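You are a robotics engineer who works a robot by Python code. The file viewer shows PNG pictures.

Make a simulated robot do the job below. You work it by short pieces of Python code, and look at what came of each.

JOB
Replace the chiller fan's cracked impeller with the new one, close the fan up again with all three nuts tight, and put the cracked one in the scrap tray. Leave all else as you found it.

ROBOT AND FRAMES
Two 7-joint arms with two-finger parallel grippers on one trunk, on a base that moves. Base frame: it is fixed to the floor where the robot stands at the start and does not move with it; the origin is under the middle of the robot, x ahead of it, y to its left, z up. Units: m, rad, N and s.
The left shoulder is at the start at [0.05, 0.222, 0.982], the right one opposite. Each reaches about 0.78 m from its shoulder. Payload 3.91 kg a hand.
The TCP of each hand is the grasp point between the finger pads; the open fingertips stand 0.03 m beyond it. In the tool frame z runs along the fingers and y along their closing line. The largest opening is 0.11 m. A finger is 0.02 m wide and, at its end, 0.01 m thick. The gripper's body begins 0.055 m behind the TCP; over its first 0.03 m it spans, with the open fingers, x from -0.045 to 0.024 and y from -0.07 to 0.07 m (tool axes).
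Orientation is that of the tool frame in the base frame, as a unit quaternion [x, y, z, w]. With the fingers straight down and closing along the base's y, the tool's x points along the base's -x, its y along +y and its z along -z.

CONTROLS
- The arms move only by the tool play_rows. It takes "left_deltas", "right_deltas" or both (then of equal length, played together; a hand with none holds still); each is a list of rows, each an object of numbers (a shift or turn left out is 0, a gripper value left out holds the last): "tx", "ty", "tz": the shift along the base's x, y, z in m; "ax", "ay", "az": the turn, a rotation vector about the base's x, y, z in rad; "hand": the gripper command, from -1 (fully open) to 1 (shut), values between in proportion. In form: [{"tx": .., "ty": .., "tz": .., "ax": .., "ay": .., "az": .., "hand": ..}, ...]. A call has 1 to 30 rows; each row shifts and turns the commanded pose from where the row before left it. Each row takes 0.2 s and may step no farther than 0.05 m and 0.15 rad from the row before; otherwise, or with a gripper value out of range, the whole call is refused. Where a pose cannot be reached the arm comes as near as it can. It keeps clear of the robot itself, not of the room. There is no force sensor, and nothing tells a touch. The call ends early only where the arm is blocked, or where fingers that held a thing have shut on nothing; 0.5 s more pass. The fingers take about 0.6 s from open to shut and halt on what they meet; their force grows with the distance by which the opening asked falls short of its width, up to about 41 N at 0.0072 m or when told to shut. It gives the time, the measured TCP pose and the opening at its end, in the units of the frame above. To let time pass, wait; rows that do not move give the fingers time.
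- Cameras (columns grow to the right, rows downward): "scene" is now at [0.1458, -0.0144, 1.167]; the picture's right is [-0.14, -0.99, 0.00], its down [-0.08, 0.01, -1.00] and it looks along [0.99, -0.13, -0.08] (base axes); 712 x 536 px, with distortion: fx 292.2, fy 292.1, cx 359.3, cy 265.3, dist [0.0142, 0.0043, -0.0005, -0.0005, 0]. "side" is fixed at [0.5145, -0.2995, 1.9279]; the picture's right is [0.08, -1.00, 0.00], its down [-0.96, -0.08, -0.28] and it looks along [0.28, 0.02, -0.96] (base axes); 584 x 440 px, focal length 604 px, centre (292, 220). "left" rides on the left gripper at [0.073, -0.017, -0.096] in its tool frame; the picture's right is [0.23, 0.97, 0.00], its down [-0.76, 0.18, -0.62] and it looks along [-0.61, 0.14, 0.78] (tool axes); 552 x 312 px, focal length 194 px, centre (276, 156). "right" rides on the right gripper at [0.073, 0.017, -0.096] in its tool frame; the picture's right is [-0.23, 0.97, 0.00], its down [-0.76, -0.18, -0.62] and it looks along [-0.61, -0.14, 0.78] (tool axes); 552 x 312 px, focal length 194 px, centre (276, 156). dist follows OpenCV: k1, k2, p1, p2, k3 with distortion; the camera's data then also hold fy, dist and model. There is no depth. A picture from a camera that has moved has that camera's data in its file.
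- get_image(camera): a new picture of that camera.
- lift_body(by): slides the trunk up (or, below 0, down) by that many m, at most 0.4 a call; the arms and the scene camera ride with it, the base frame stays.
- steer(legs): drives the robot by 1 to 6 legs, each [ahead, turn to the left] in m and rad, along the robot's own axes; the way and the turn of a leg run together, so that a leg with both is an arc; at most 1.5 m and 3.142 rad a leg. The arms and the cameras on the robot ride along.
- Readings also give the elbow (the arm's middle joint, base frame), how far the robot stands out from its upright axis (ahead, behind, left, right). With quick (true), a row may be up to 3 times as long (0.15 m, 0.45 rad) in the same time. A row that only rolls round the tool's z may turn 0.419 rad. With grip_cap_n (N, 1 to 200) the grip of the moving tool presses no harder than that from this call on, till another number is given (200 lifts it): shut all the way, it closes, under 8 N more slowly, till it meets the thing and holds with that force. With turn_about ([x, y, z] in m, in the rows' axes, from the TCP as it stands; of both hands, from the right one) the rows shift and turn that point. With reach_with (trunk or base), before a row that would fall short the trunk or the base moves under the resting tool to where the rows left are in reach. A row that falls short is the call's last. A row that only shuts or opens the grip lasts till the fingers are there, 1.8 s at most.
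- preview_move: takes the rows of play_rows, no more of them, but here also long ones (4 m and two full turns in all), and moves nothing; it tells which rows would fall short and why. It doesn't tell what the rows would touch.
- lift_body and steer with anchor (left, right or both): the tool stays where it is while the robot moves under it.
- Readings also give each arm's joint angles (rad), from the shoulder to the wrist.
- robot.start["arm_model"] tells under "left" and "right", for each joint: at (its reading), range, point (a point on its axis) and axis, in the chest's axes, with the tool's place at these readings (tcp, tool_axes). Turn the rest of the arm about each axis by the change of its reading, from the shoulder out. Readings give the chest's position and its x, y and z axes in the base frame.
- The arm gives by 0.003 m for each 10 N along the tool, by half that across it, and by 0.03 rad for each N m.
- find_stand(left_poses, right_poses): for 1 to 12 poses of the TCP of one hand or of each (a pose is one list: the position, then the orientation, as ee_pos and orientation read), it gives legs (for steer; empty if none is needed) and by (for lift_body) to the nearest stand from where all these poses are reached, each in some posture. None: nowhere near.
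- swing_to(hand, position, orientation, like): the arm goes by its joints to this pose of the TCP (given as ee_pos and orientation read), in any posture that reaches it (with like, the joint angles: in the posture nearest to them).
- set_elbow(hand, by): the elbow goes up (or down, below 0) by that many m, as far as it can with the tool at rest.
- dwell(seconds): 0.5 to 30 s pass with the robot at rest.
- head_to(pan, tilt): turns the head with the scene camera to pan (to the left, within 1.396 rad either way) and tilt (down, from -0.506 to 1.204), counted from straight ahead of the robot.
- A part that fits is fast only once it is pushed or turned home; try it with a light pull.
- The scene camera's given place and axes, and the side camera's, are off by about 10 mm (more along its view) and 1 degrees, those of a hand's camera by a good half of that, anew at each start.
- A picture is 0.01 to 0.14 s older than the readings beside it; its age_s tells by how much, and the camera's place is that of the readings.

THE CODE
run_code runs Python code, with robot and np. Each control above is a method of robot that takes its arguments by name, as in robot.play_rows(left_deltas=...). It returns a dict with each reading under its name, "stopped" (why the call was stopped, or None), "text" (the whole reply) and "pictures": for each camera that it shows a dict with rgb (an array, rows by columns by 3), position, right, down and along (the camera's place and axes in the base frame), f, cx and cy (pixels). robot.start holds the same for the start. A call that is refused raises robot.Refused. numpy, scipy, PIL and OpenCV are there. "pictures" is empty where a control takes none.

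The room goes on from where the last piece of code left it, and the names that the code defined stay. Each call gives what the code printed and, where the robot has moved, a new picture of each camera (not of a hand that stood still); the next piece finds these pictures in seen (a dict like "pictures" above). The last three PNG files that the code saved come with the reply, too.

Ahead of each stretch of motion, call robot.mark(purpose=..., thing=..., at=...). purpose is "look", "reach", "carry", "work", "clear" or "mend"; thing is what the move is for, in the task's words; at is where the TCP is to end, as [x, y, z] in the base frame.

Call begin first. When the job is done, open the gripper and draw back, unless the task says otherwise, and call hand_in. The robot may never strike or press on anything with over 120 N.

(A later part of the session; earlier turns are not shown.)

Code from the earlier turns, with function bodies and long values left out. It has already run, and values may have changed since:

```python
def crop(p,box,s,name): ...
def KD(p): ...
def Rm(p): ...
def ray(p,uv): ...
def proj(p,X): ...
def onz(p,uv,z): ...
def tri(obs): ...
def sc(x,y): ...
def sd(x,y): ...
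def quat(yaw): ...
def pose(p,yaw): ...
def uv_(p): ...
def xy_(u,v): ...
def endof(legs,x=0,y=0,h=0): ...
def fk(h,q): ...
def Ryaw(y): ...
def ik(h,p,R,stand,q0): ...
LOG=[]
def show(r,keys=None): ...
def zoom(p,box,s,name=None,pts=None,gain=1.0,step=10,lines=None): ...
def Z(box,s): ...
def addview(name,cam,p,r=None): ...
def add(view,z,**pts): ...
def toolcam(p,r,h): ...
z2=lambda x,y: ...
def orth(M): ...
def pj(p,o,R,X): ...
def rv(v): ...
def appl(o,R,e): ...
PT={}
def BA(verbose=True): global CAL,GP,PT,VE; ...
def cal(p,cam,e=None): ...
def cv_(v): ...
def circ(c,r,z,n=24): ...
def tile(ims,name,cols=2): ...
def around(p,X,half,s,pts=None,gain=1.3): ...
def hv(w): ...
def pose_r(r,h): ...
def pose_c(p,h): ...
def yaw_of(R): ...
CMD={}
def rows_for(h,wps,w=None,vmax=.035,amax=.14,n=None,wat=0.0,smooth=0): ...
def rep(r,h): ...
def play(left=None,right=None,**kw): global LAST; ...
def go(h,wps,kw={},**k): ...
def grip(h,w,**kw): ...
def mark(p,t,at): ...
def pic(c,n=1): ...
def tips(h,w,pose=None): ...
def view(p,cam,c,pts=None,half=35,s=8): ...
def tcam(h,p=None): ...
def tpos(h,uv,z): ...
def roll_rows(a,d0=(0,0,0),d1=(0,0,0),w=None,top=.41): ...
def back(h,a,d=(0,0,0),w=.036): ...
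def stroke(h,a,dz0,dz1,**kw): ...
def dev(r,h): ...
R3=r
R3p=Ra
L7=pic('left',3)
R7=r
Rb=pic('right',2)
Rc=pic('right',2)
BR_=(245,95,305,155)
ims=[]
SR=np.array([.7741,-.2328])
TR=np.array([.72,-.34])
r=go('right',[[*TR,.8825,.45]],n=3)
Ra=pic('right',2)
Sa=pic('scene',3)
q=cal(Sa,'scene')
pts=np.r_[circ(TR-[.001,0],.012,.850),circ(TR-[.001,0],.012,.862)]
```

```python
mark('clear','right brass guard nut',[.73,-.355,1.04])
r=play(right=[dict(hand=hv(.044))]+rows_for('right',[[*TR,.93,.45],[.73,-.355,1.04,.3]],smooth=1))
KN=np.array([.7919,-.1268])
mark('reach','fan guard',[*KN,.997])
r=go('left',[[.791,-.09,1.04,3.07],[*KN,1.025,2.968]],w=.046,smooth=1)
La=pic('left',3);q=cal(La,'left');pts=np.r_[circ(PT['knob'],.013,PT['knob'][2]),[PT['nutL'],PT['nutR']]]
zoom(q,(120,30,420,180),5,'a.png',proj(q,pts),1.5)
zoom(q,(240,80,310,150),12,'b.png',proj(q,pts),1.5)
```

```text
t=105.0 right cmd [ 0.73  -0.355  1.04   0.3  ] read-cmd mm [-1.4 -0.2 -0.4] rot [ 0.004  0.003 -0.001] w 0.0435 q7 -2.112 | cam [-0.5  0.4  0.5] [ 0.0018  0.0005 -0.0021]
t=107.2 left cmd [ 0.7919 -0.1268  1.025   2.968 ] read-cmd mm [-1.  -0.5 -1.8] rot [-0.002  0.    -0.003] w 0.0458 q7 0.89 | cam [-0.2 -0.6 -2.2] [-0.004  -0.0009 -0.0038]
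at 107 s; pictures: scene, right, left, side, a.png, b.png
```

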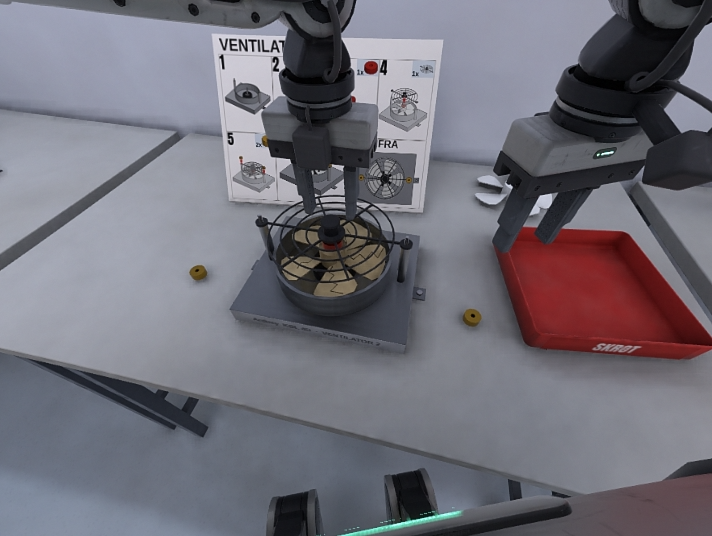

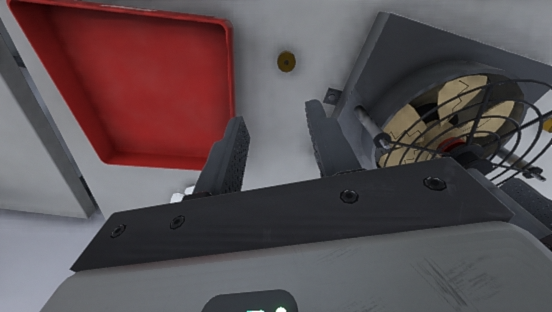

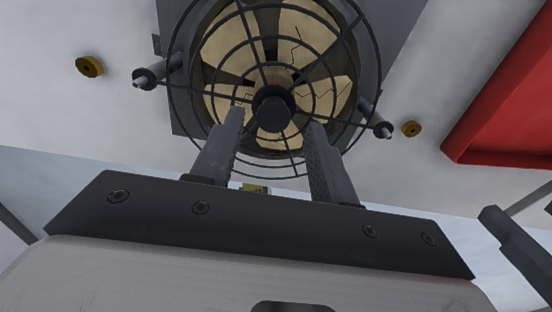

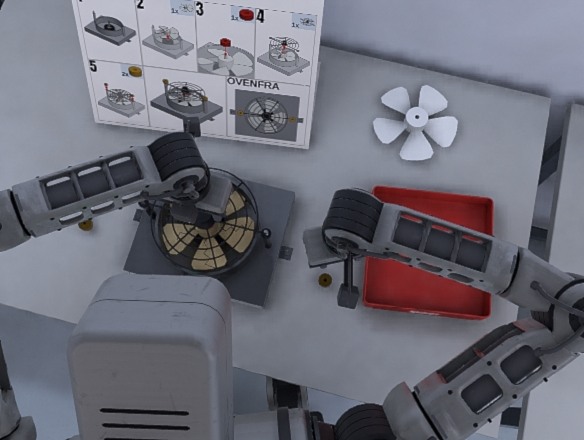

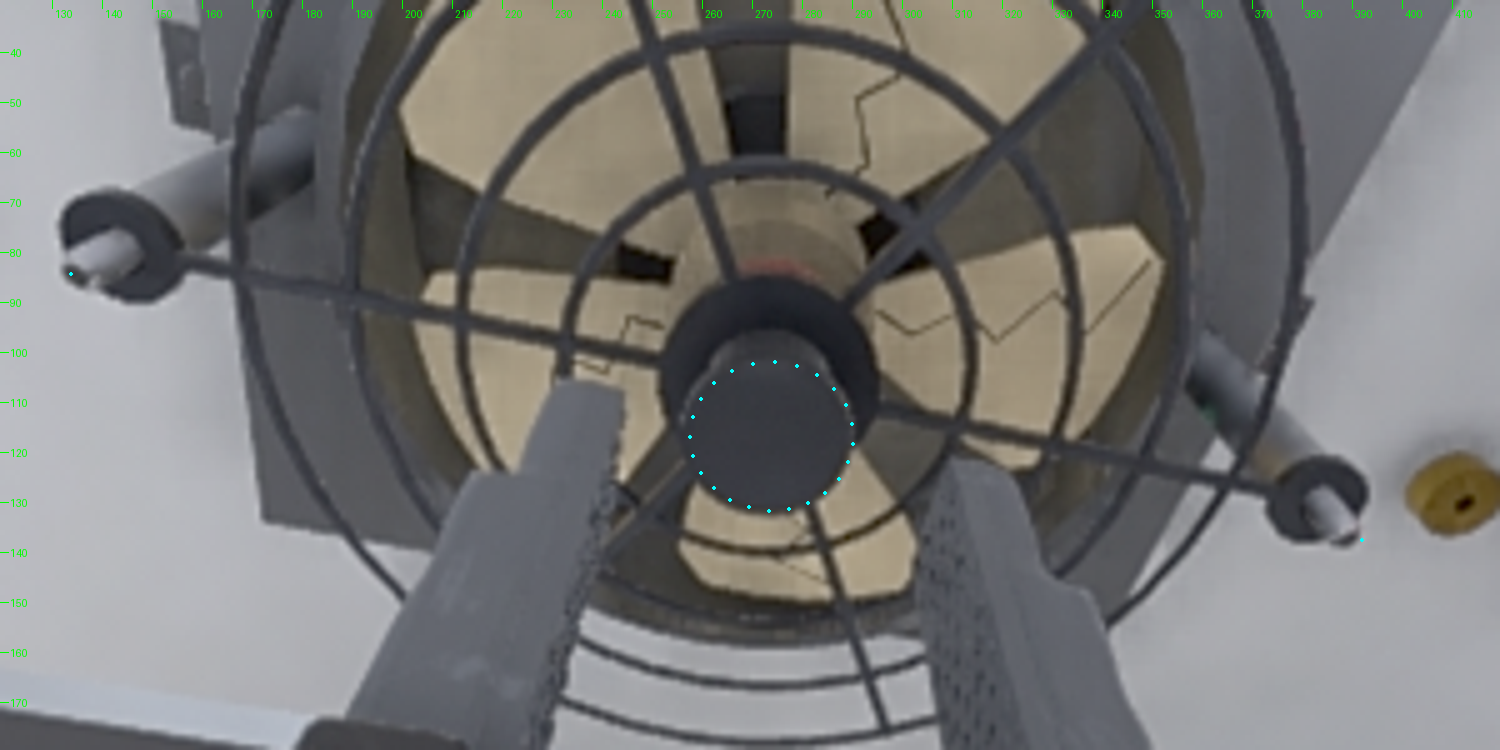

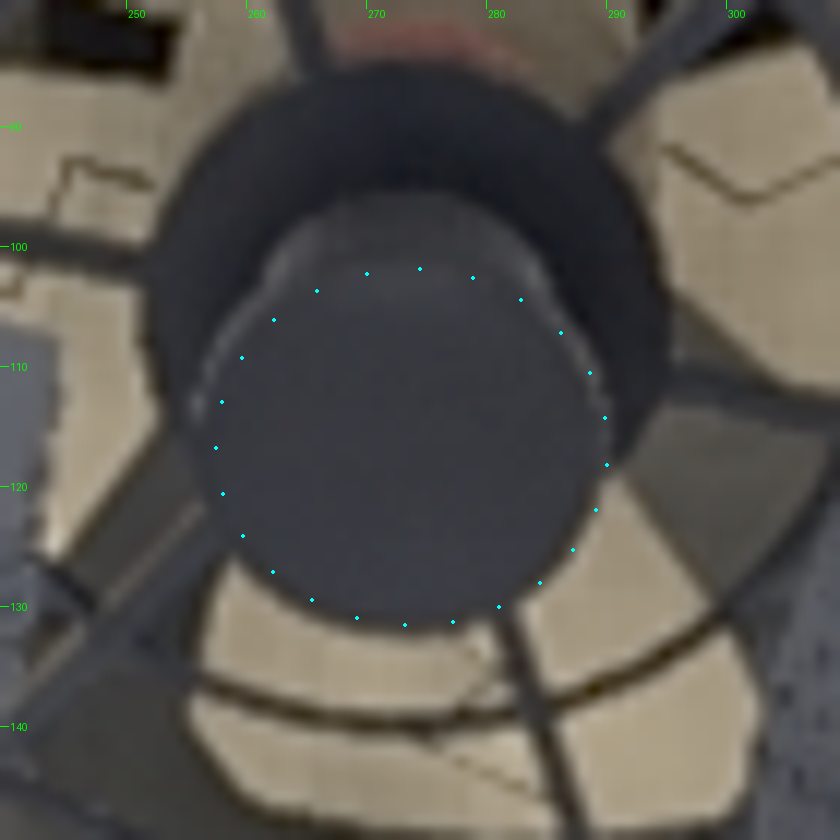

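```python
t=tpos('left',(273.0,117.7),.0435);print(t)
KN=(CMD['left'][:3]+Ryaw(2.968)@t)[:2];print(KN)
r=go('left',[[*KN,.998,2.968]],vmax=.015)
G0=pic('left',3)
r=grip('left',0);G1=pic('left',3);GS=pic('scene',3)
GH=[*xy_(.76,.33),1.04,3.3]
mark('carry','fan guard',GH)
r=go('left',[[*KN,1.022,2.968]],vmax=.008)
G2=pic('left',3)
bb=(100,50,440,170)
tile([zoom(x,bb,4,gain=1.5) for x in(G0,G1,G2)],'a.png',1)
```

```text
[-0.0007 -0.0018  0.0435]
[ 0.7916 -0.1249]
t=108.4 left cmd [ 0.7916 -0.1249  0.998   2.968 ] read-cmd mm [-0.7 -0.5 -0.1] rot [-0.002 -0.002 -0.001] w 0.0458 q7 0.908 | cam [-0.  -0.7  0.7] [-0.003   0.0002 -0.0036]
t=109.3 left cmd [ 0.7916 -0.1249  0.998   2.968 ] read-cmd mm [-0.6 -0.6 -0.3] rot [-0.002 -0.002 -0.001] w 0.0267 q7 0.908 | cam [ 0.1 -0.8  0.6] [-0.003   0.0001 -0.0034]
t=110.6 left cmd [ 0.7916 -0.1249  1.022   2.968 ] read-cmd mm [-0.2  0.1 -0.8] rot [-0.002  0.    -0.001] w 0.0267 q7 0.89 | cam [ 0.1  0.9 -1.2] [-0.0034  0.0006 -0.0015]
at 111 s; pictures: scene, left, side, a.png
```

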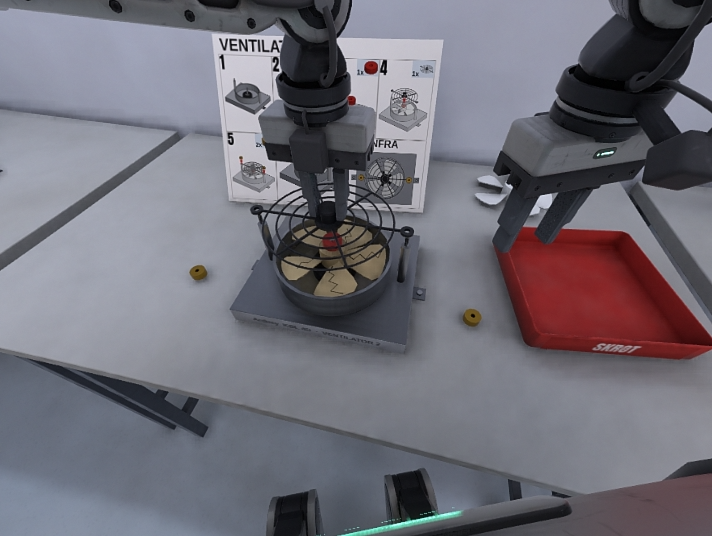

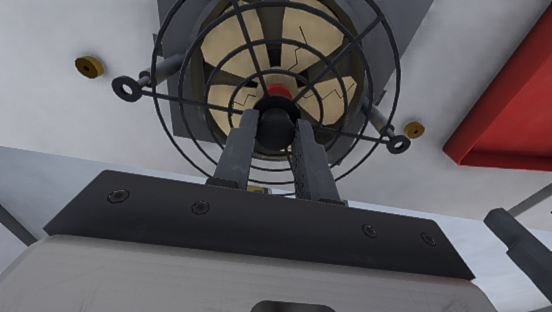

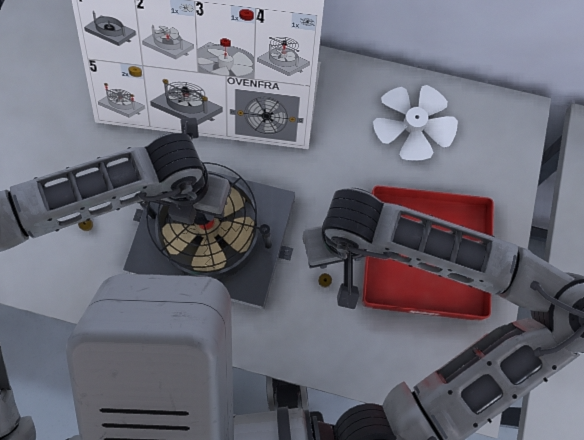

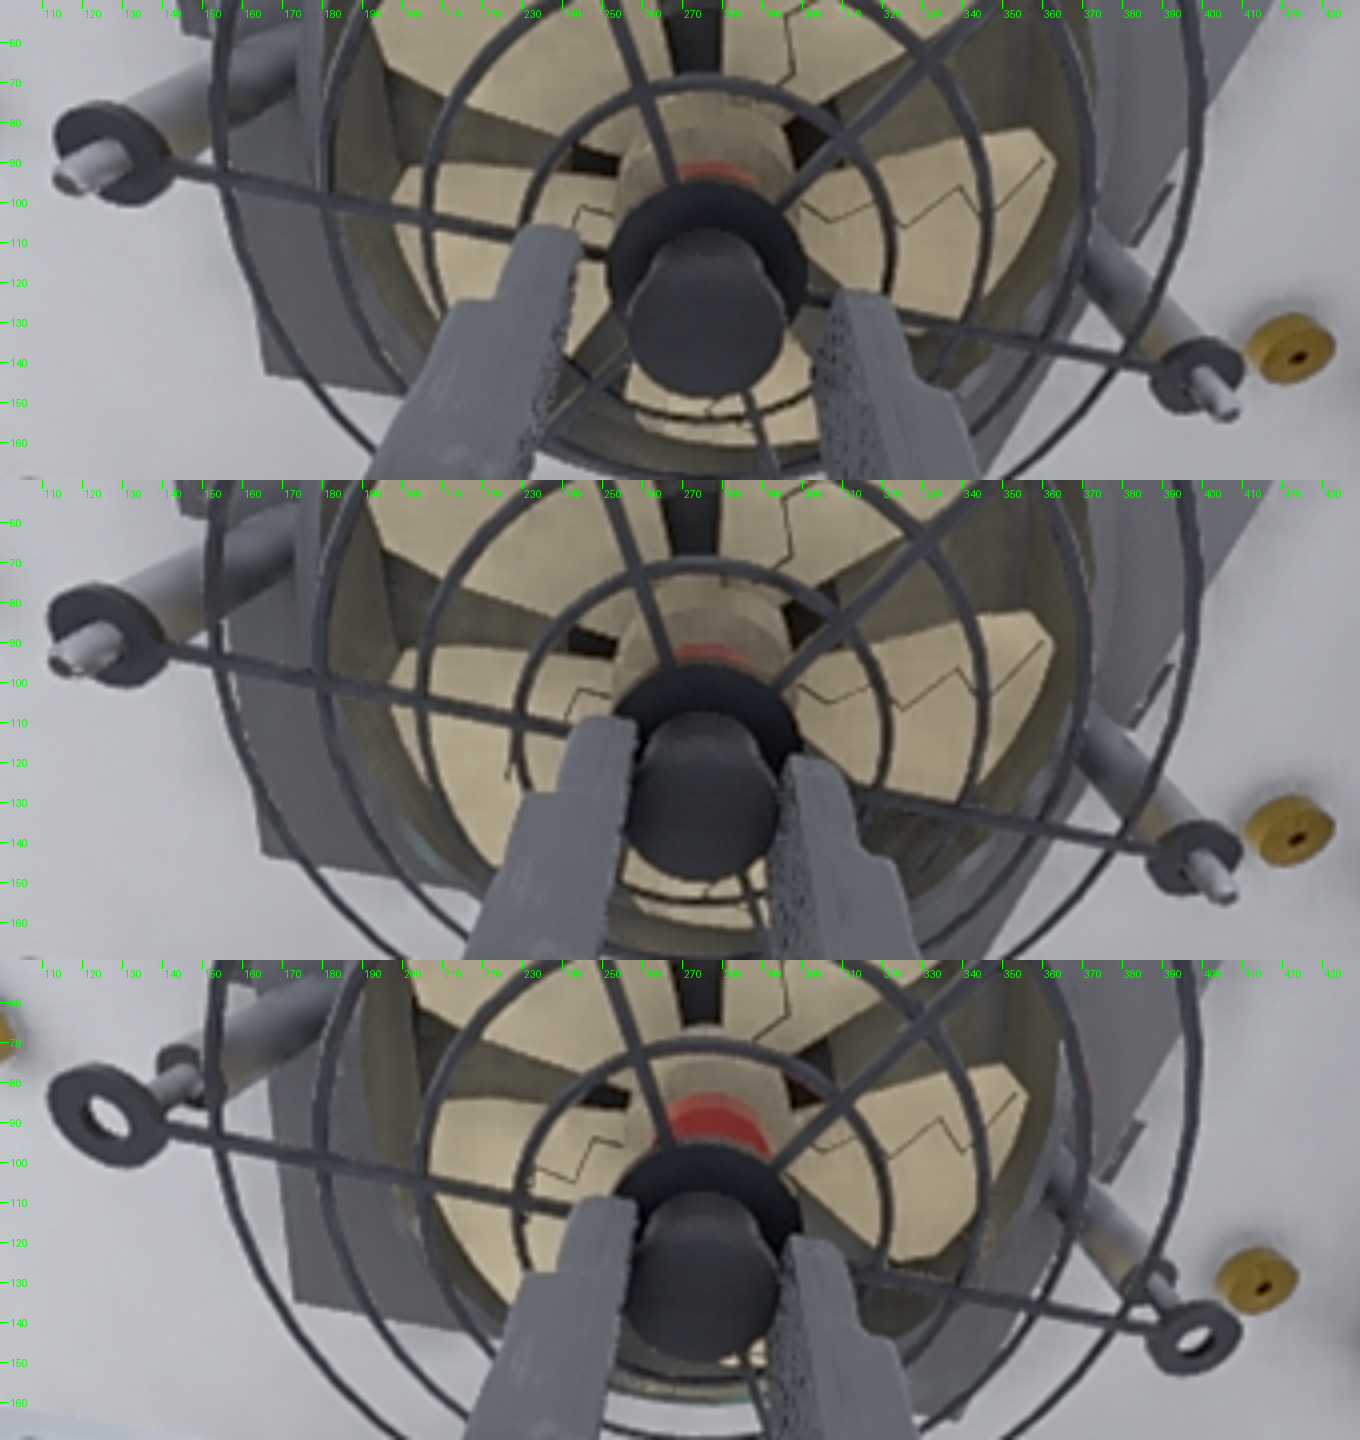

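```python
GH=[*xy_(.77,.30),1.035,2.968]
mark('carry','fan guard',GH)
r=go('left',[GH],vmax=.035)
Sa=pic('scene',5);Da=pic('side',5);La=pic('left',3);Ra=pic('right',3)
C0=np.r_[(PT['nutL'][:2]+PT['nutR'][:2])/2,.945]
print(C0)
pts=np.r_[[C0],circ(C0,.014,.945,12)]
tile([around(cal(Sa,'scene'),C0,30,12,pts),around(cal(Da,'side'),C0,30,12,pts),around(cal(La,'left'),C0,30,12,pts),around(cal(Ra,'right'),C0,30,12,pts)],'a.png',2)
zoom(Sa,(250,190,430,330),7,'b.png',gain=1.3)
zoom(Da,(130,160,290,290),7,'c.png',gain=1.3)
```

```text
t=113.0 left cmd [0.8095 0.1662 1.035  2.968 ] read-cmd mm [ 0.  -0.3  0.1] rot [-0.002  0.    -0.003] w 0.0267 q7 0.241 | cam [-0.8 -0.7  0. ] [-0.0043 -0.001  -0.0031]
[ 0.792  -0.1265  0.945 ]
at 113 s; pictures: scene, left, side, a.png, b.png, c.png
```

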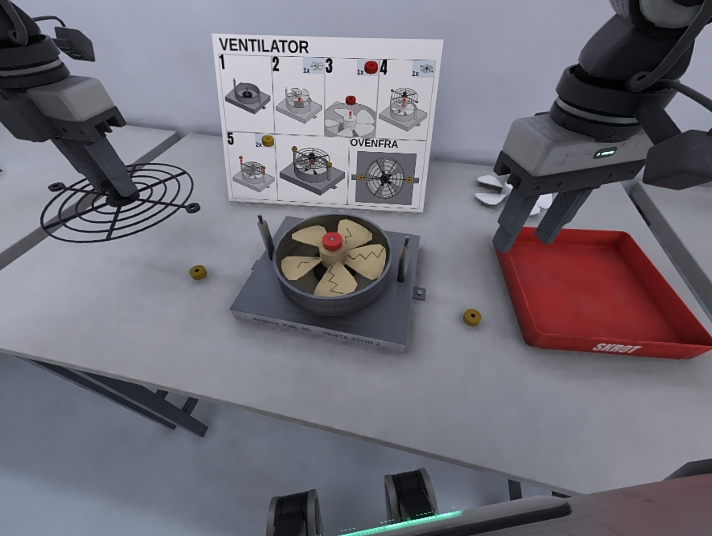

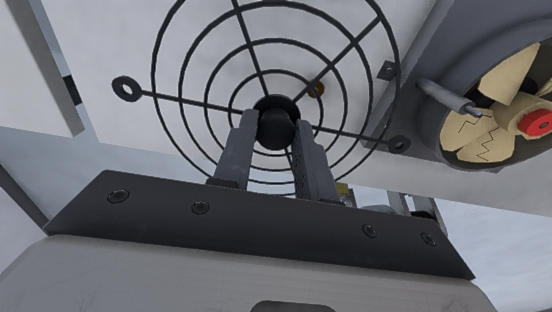

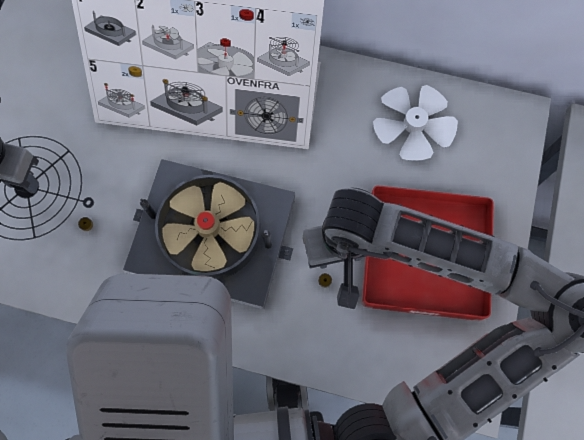

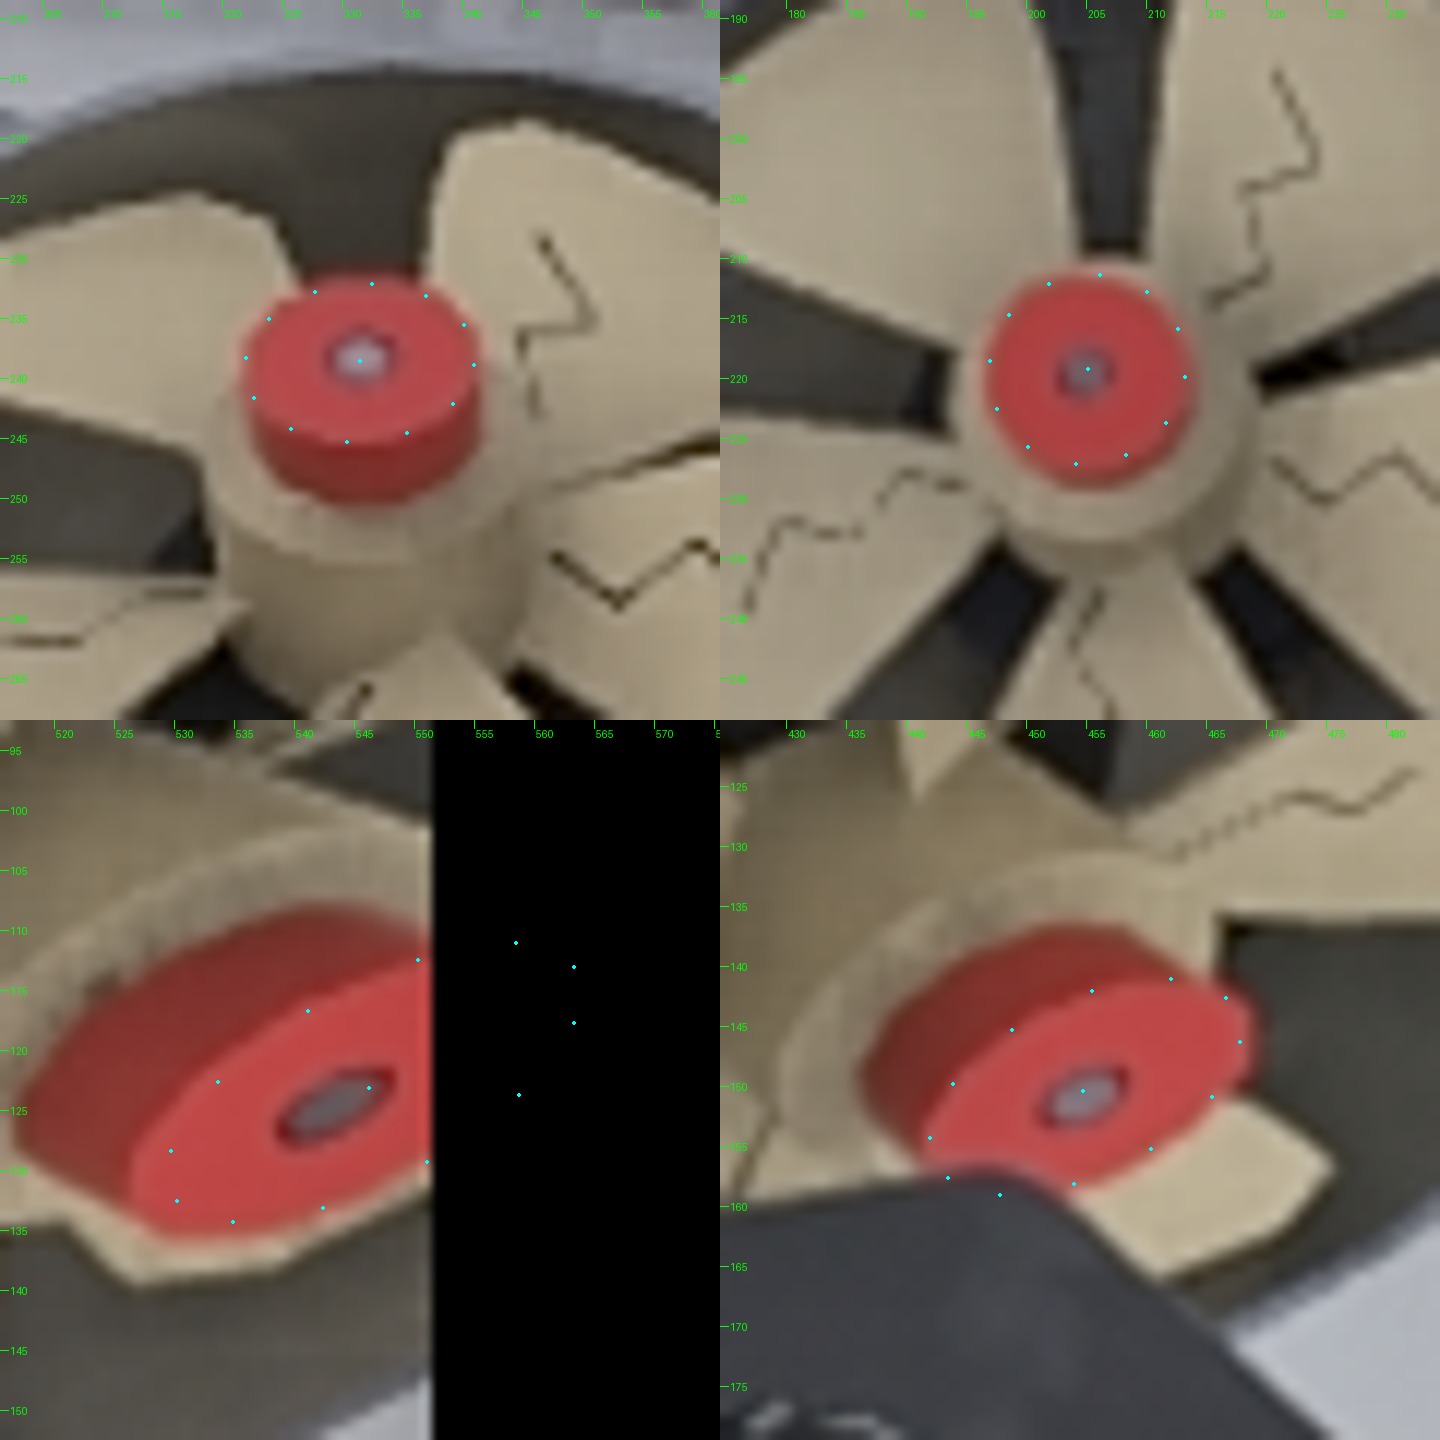

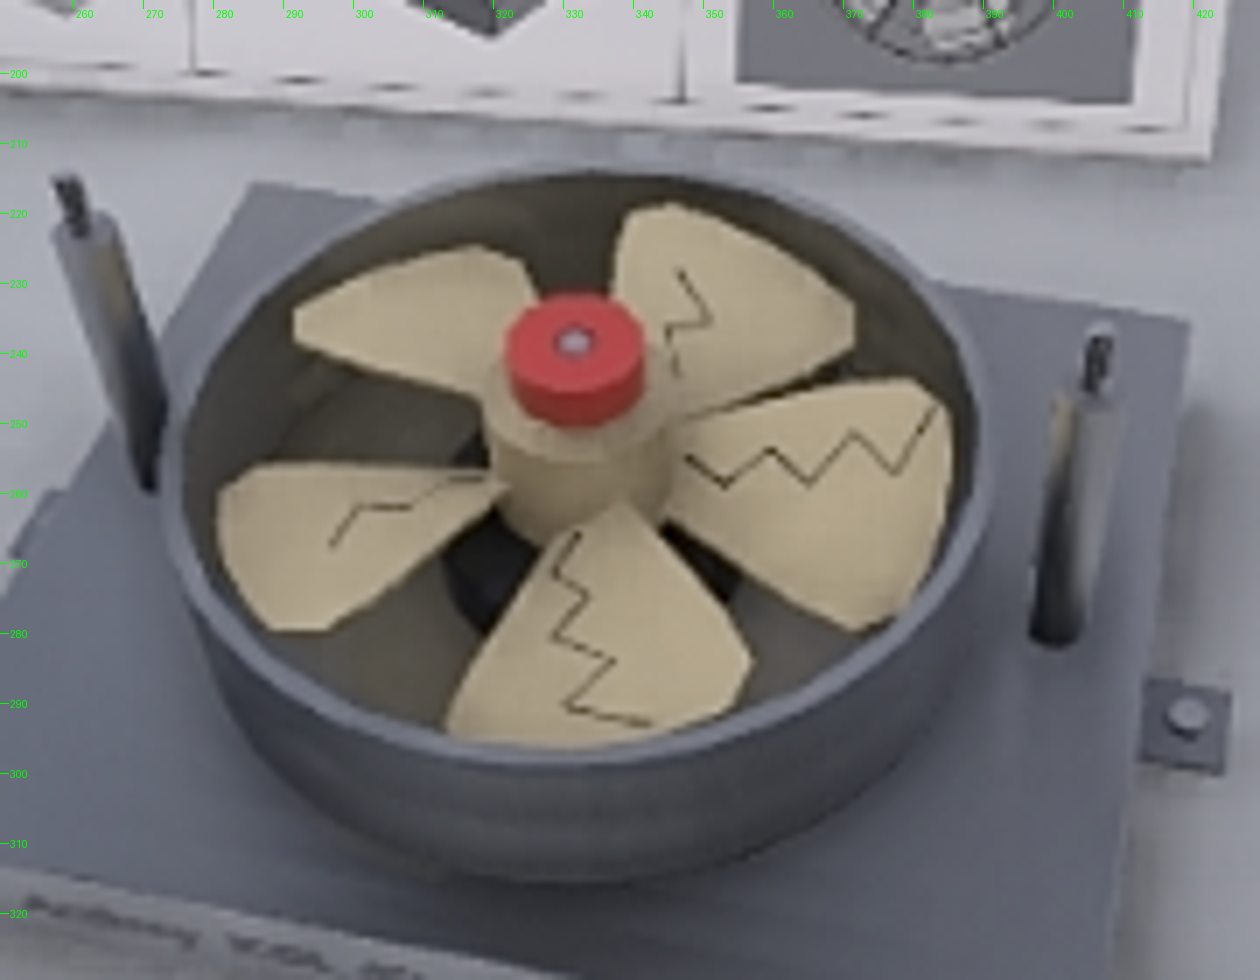

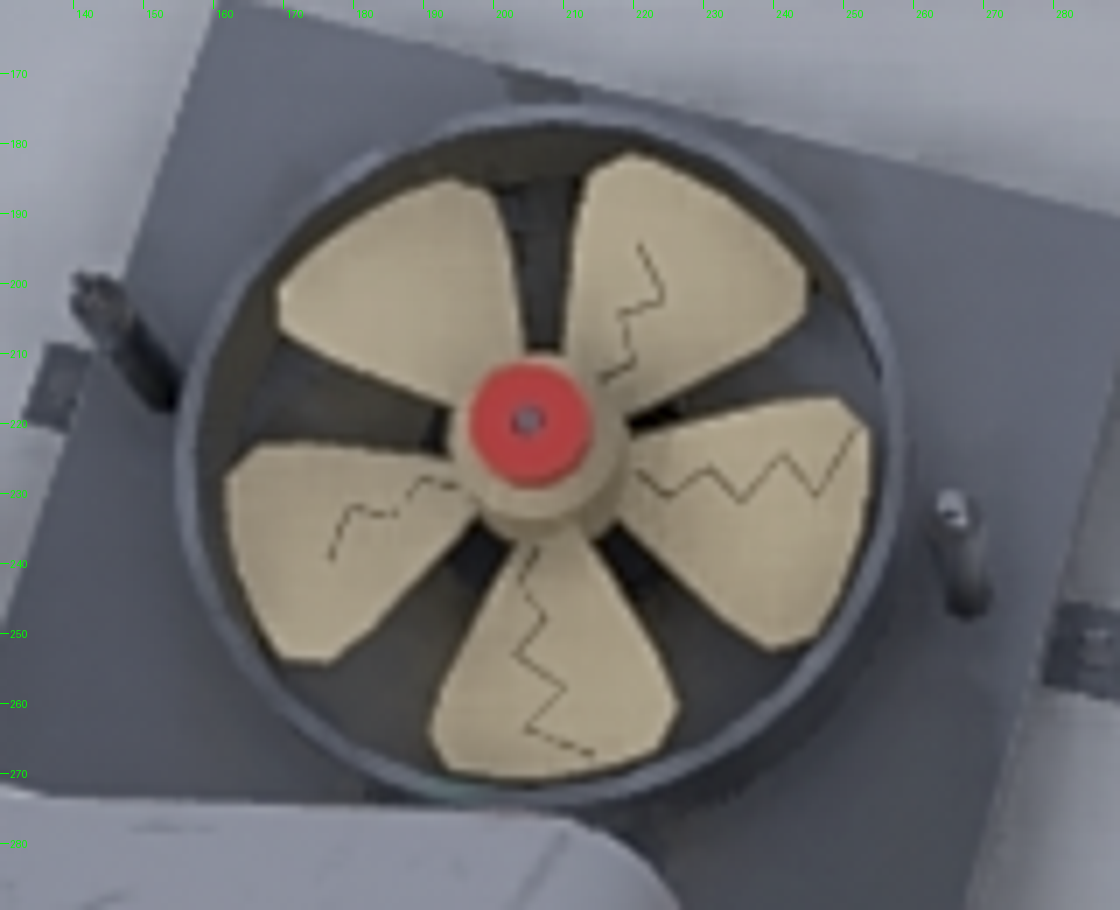

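```python
SC=np.array([.7925,-.1265])
mark('reach','red hub nut',[*SC,.967])
r=go('right',[[.785,-.16,1.035,-3.6],[*SC,.997,-4.55]],w=.046,amax=.32,smooth=1,kw=dict(quick=True))
Ra=pic('right',3);q=cal(Ra,'right')
pts=np.r_[circ(C0,.015,.9455),circ(C0,.0205,.9335),[C0]]
zoom(q,(235,65,315,145),12,'a.png',proj(q,pts),1.2);print(r['right_joint angles'])
```

```text
t=116.9 right cmd [ 0.7925 -0.1265  0.997  -4.55  ] read-cmd mm [-0.8 -2.5 -1.8] rot [-0.002  0.001 -0.004] w 0.0469 q7 2.693 | cam [-0.5 -2.  -2. ] [ 0.0004  0.0019 -0.0034]
[2.218, 0.117, -2.255, 1.623, -0.855, 1.072, 2.693]
at 117 s; pictures: scene, right, side, a.png
```

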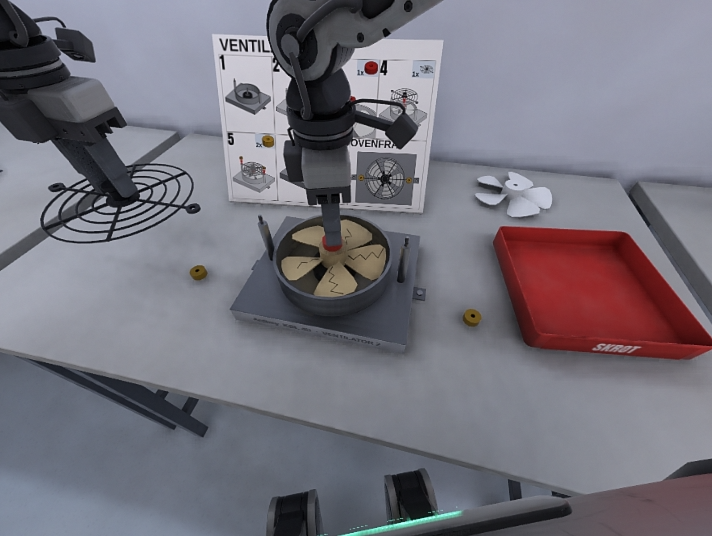

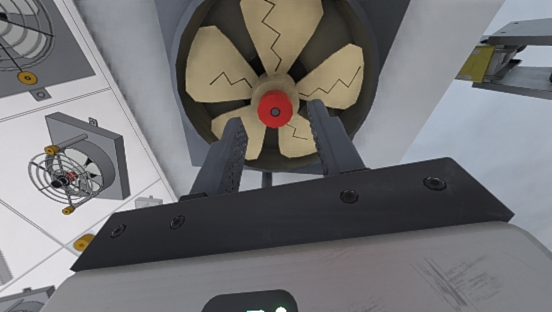

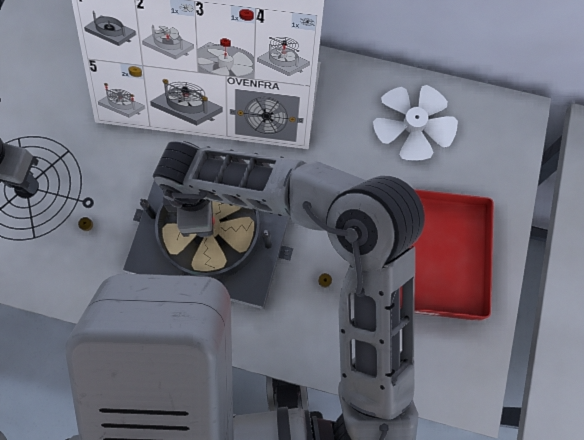

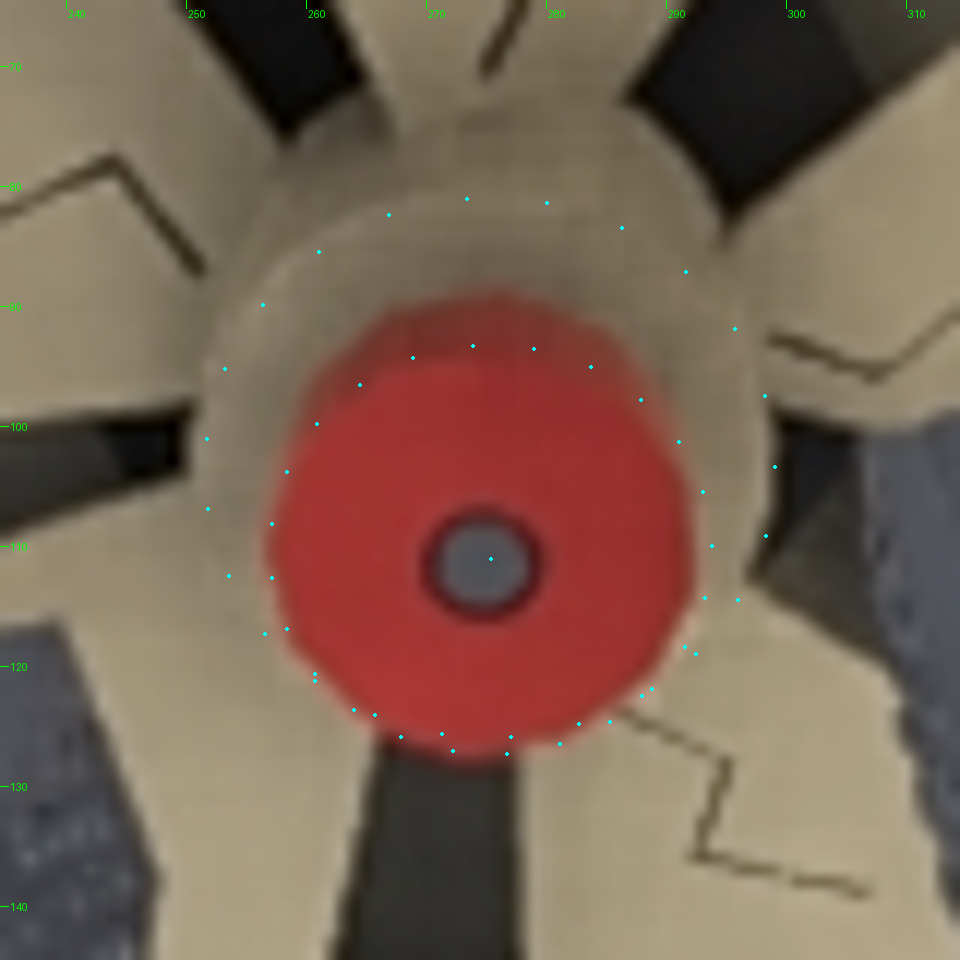

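```python
print(onz(q,(274.7,111.5),.9455))
SC=np.array([.7931,-.1256])
r=go('right',[[*SC,.9685,-4.62]],vmax=.015);Rb=pic('right',2)
mark('work','red hub nut',CMD['right'])
r=grip('right',0);Rc=pic('right',2)
r=play(right=[dict(az=.1),dict(az=.15),dict(az=.2),dict(az=.2),dict(az=.14)]);Rd=pic('right',2)
bb=(225,75,325,175)
tile([zoom(x,bb,6,gain=1.3) for x in(Rb,Rc,Rd)],'a.png',3)
```

```text
[ 0.7926 -0.1264  0.9455]
t=118.0 right cmd [ 0.7931 -0.1256  0.9685 -4.62  ] read-cmd mm [-2.6 -0.8 -3. ] rot [-0.     0.003 -0.   ] w 0.0469 q7 2.773 | cam [-1.8 -0.6 -3.9] [0.0009 0.0027 0.0007]
t=119.0 right cmd [ 0.7931 -0.1256  0.9685 -4.62  ] read-cmd mm [-2.4 -0.8 -3. ] rot [-0.     0.003  0.001] w 0.0275 q7 2.773 | cam [-1.5 -0.7 -3.9] [0.0008 0.0017 0.001 ]
t=120.9 right cmd [ 0.7931 -0.1256  0.9685 -3.83  ] read-cmd mm [-2.1 -0.6 -2.9] rot [ 0.002 -0.001  0.005] w 0.0274 q7 2.058 | cam [-0.8 -0.6 -1.7] [0.0013 0.0014 0.0042]
at 121 s; pictures: scene, right, side, a.png
```

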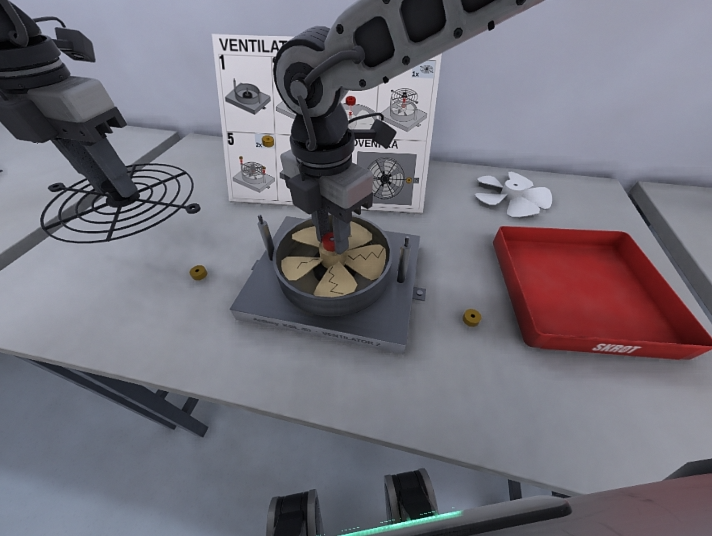

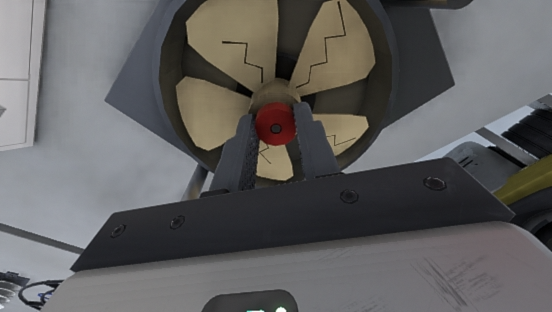

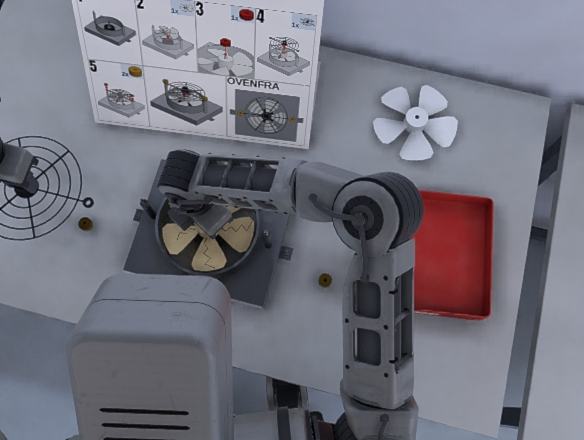

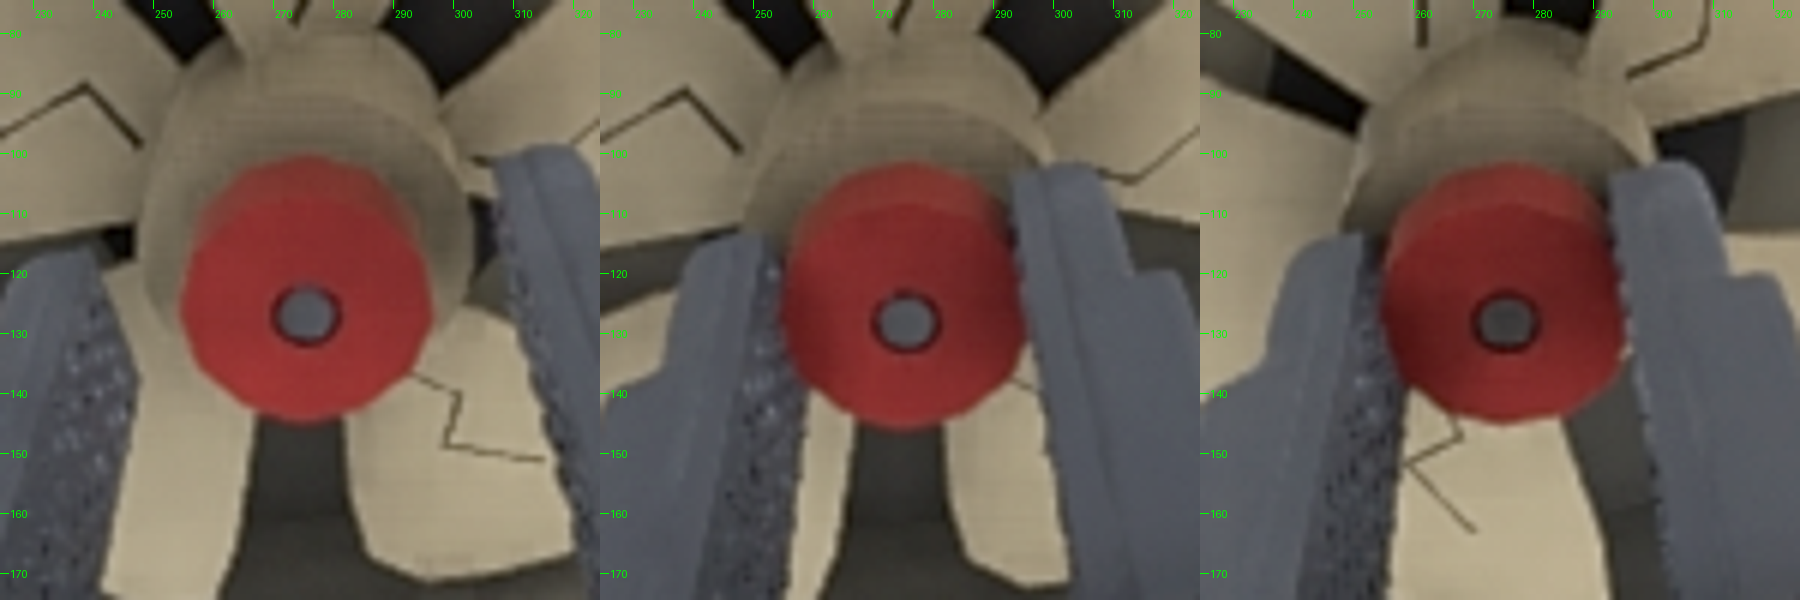

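```python
bb=(240,90,310,160)
r=play(right=roll_rows(5.01,(.0004,0,.001),(0,0,.0015)));ims=[zoom(pic('right'),bb,6,gain=1.3)]
nC=1
for i in range(2):
    if dev(r,'right')[2]>-2.0: print('free?');break
    r=back('right',-5.8,(0,0,-.0014),w=.042);ims.append(zoom(pic('right'),bb,6,gain=1.3))
    r=stroke('right',5.8,.001,.0015);ims.append(zoom(pic('right'),bb,6,gain=1.3));nC+=1
tile(ims,'a.png',3)
```

```text
t=124.1 right cmd [ 0.7935 -0.1256  0.971   1.18  ] read-cmd mm [-2.7 -0.6 -4.6] rot [-0.003  0.005  0.001] w 0.0272 q7 -2.815 | cam [-0.9 -0.2 -3. ] [-0.0032  0.0035  0.    ]
t=128.8 right cmd [ 0.7935 -0.1256  0.9696 -4.62  ] read-cmd mm [-1.9  0.4 -2. ] rot [ 0.    -0.003 -0.   ] w 0.0421 q7 2.784 | cam [ 0.2  1.6 -2.2] [ 0.0014 -0.0023  0.0007]
t=132.8 right cmd [ 0.7935 -0.1256  0.9721  1.18  ] read-cmd mm [-3.2 -0.7 -4. ] rot [ 0.001 -0.002 -0.001] w 0.0288 q7 -2.812 | cam [-2.7  0.4 -2.8] [ 0.0027 -0.0006 -0.0004]
t=136.9 right cmd [ 0.7935 -0.1256  0.9707 -4.62  ] read-cmd mm [-1.5 -1.1 -1.1] rot [ 0.001 -0.001 -0.003] w 0.0413 q7 2.787 | cam [-1.3 -0.3 -0.9] [ 0.0031 -0.0023 -0.0013]
t=141.0 right cmd [ 0.7935 -0.1256  0.9732  1.18  ] read-cmd mm [-2.4 -0.7 -3.3] rot [-0.002 -0.001  0.007] w 0.0269 q7 -2.822 | cam [-1.9 -0.7 -2.5] [ 0.0008 -0.0024  0.0066]
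at 141 s; pictures: scene, right, side, a.png
```

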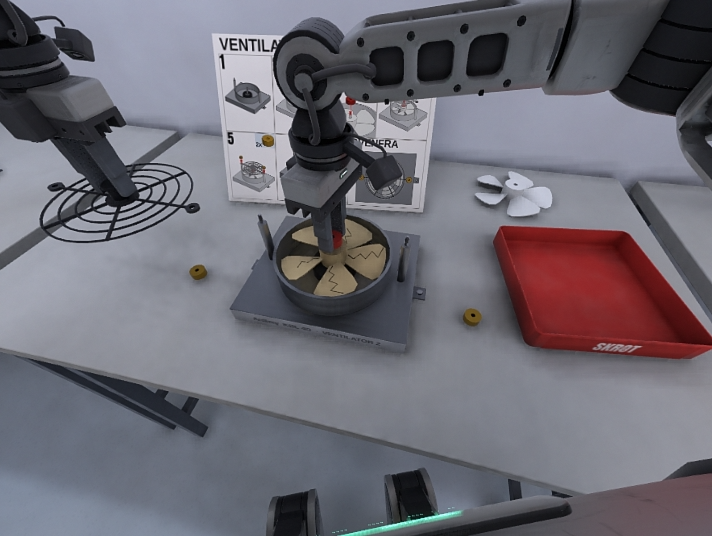

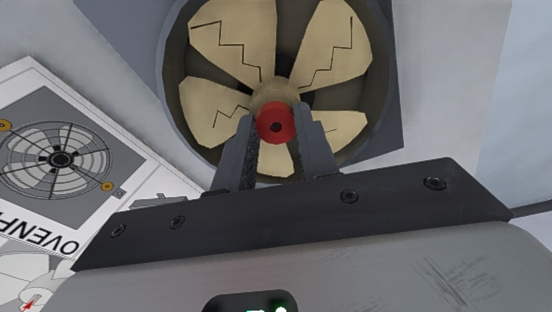

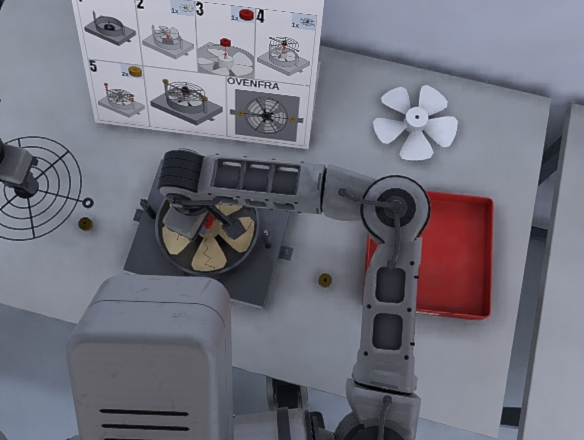

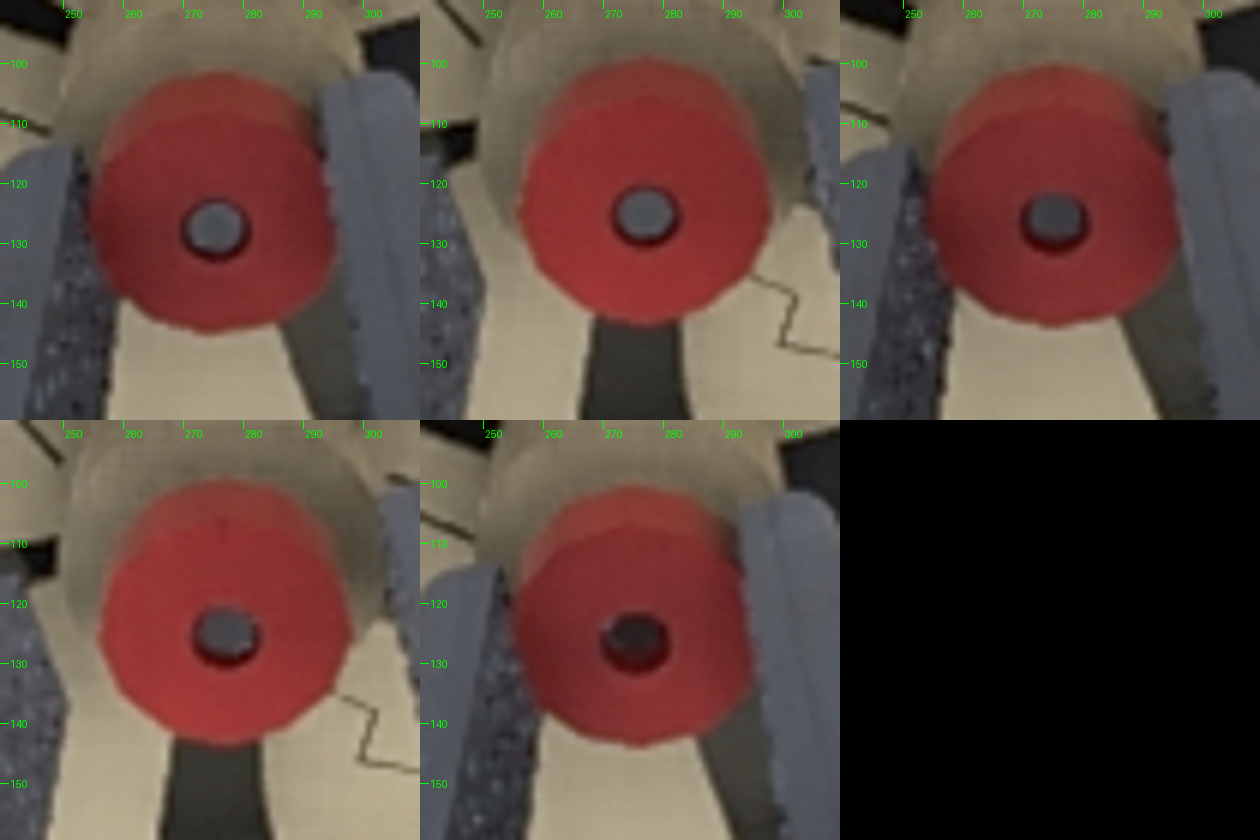

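```python
for r_,c in LOG: print(r_['time'],r_['chest axes'][2],r_['chest axes'][0][1],r_['chest position'])
```

```text
12.1 [0.0, 0.0, 1.0] 0.1974 [0.3655, -0.1941, 1.1423]
13.3 [0.0, 0.0, 1.0] 0.1974 [0.3655, -0.1941, 1.1423]
13.8 [-0.0002, -0.0002, 1.0] 0.1973 [0.3653, -0.1944, 1.1423]
16.4 [-0.0006, 0.0004, 1.0] 0.1974 [0.365, -0.1939, 1.1421]
18.3 [-0.0001, 0.0003, 1.0] 0.1974 [0.366, -0.1941, 1.142]
22.4 [0.0, 0.0001, 1.0] 0.1974 [0.3662, -0.1948, 1.1402]
26.4 [0.0003, -0.0001, 1.0] 0.1973 [0.3665, -0.195, 1.1405]
30.5 [0.0, 0.0, 1.0] 0.1974 [0.3658, -0.1943, 1.1428]
34.6 [0.0005, 0.0003, 1.0] 0.1973 [0.3671, -0.1945, 1.1412]
38.7 [0.0, -0.0001, 1.0] 0.1974 [0.3663, -0.1936, 1.1413]
42.7 [-0.0001, 0.0004, 1.0] 0.1975 [0.3667, -0.1939, 1.1417]
46.7 [0.0, 0.0001, 1.0] 0.1974 [0.3662, -0.1937, 1.1416]
50.8 [0.0, 0.0003, 1.0] 0.1975 [0.3662, -0.1936, 1.1416]
51.2 [-0.0001, 0.0, 1.0] 0.1973 [0.3661, -0.1939, 1.1416]
52.0 [0.0, 0.0, 1.0] 0.1974 [0.3662, -0.1939, 1.1416]
54.4 [0.0001, 0.0, 1.0] 0.1974 [0.3663, -0.1939, 1.1418]
55.2 [-0.0003, -0.0001, 1.0] 0.1974 [0.3659, -0.194, 1.1419]
57.5 [0.0, 0.0, 1.0] 0.1974 [0.3662, -0.1939, 1.1418]
61.3 [0.0, 0.0, 1.0] 0.1974 [0.3661, -0.1939, 1.1415]
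62.3 [0.0, 0.0, 1.0] 0.1974 [0.3661, -0.1938, 1.1415]
66.4 [0.0006, 0.0005, 1.0] 0.1976 [0.3666, -0.1934, 1.1417]
70.5 [-0.0001, -0.0001, 1.0] 0.1974 [0.3662, -0.1947, 1.1421]
74.5 [0.0001, 0.0005, 1.0] 0.1975 [0.3664, -0.1942, 1.142]
78.5 [0.0, 0.0001, 1.0] 0.1974 [0.3663, -0.1946, 1.1418]
82.5 [0.0003, 0.0004, 1.0] 0.1975 [0.3665, -0.1943, 1.1425]
86.6 [0.0, 0.0, 1.0] 0.1974 [0.367, -0.1948, 1.1417]
90.6 [0.0005, 0.0005, 1.0] 0.1975 [0.3667, -0.1931, 1.142]
94.7 [-0.0001, -0.0001, 1.0] 0.1974 [0.3662, -0.1936, 1.1422]
98.8 [-0.0001, -0.0001, 1.0] 0.1974 [0.3662, -0.1936, 1.1416]
99.5 [0.0001, 0.0, 1.0] 0.1975 [0.3663, -0.1935, 1.1415]
102.1 [0.0, 0.0, 1.0] 0.1974 [0.3657, -0.1931, 1.142]
102.9 [-0.0002, -0.0001, 1.0] 0.1974 [0.3655, -0.1932, 1.1421]
105.0 [0.0, -0.0001, 1.0] 0.1974 [0.3657, -0.1932, 1.1415]
107.2 [0.0, 0.0001, 1.0] 0.1974 [0.3657, -0.1931, 1.1425]
108.4 [0.0, 0.0, 1.0] 0.1974 [0.3656, -0.1931, 1.1425]
109.3 [0.0, 0.0, 1.0] 0.1974 [0.3657, -0.1931, 1.1425]
110.6 [0.0001, 0.0, 1.0] 0.1974 [0.3658, -0.1931, 1.1425]
113.0 [0.0, 0.0001, 1.0] 0.1974 [0.3657, -0.1931, 1.1422]
116.9 [0.0002, 0.0, 1.0] 0.1974 [0.3668, -0.1942, 1.1419]
118.0 [0.0001, 0.0, 1.0] 0.1974 [0.3666, -0.1942, 1.1419]
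119.0 [0.0001, 0.0, 1.0] 0.1974 [0.3666, -0.1942, 1.1419]
120.9 [0.0002, 0.0, 1.0] 0.1974 [0.3668, -0.1942, 1.1418]
124.1 [0.0004, 0.0, 1.0] 0.1974 [0.3665, -0.1939, 1.1416]
128.8 [0.0001, 0.0001, 1.0] 0.1974 [0.3669, -0.1937, 1.1429]
132.8 [0.0003, -0.0001, 1.0] 0.1974 [0.3666, -0.1957, 1.1416]
136.9 [0.0001, 0.0001, 1.0] 0.1974 [0.3665, -0.1954, 1.1418]
141.0 [-0.0003, 0.0001, 1.0] 0.1974 [0.3661, -0.1954, 1.1411]
at 141 s; pictures: none, as the robot has not moved
```

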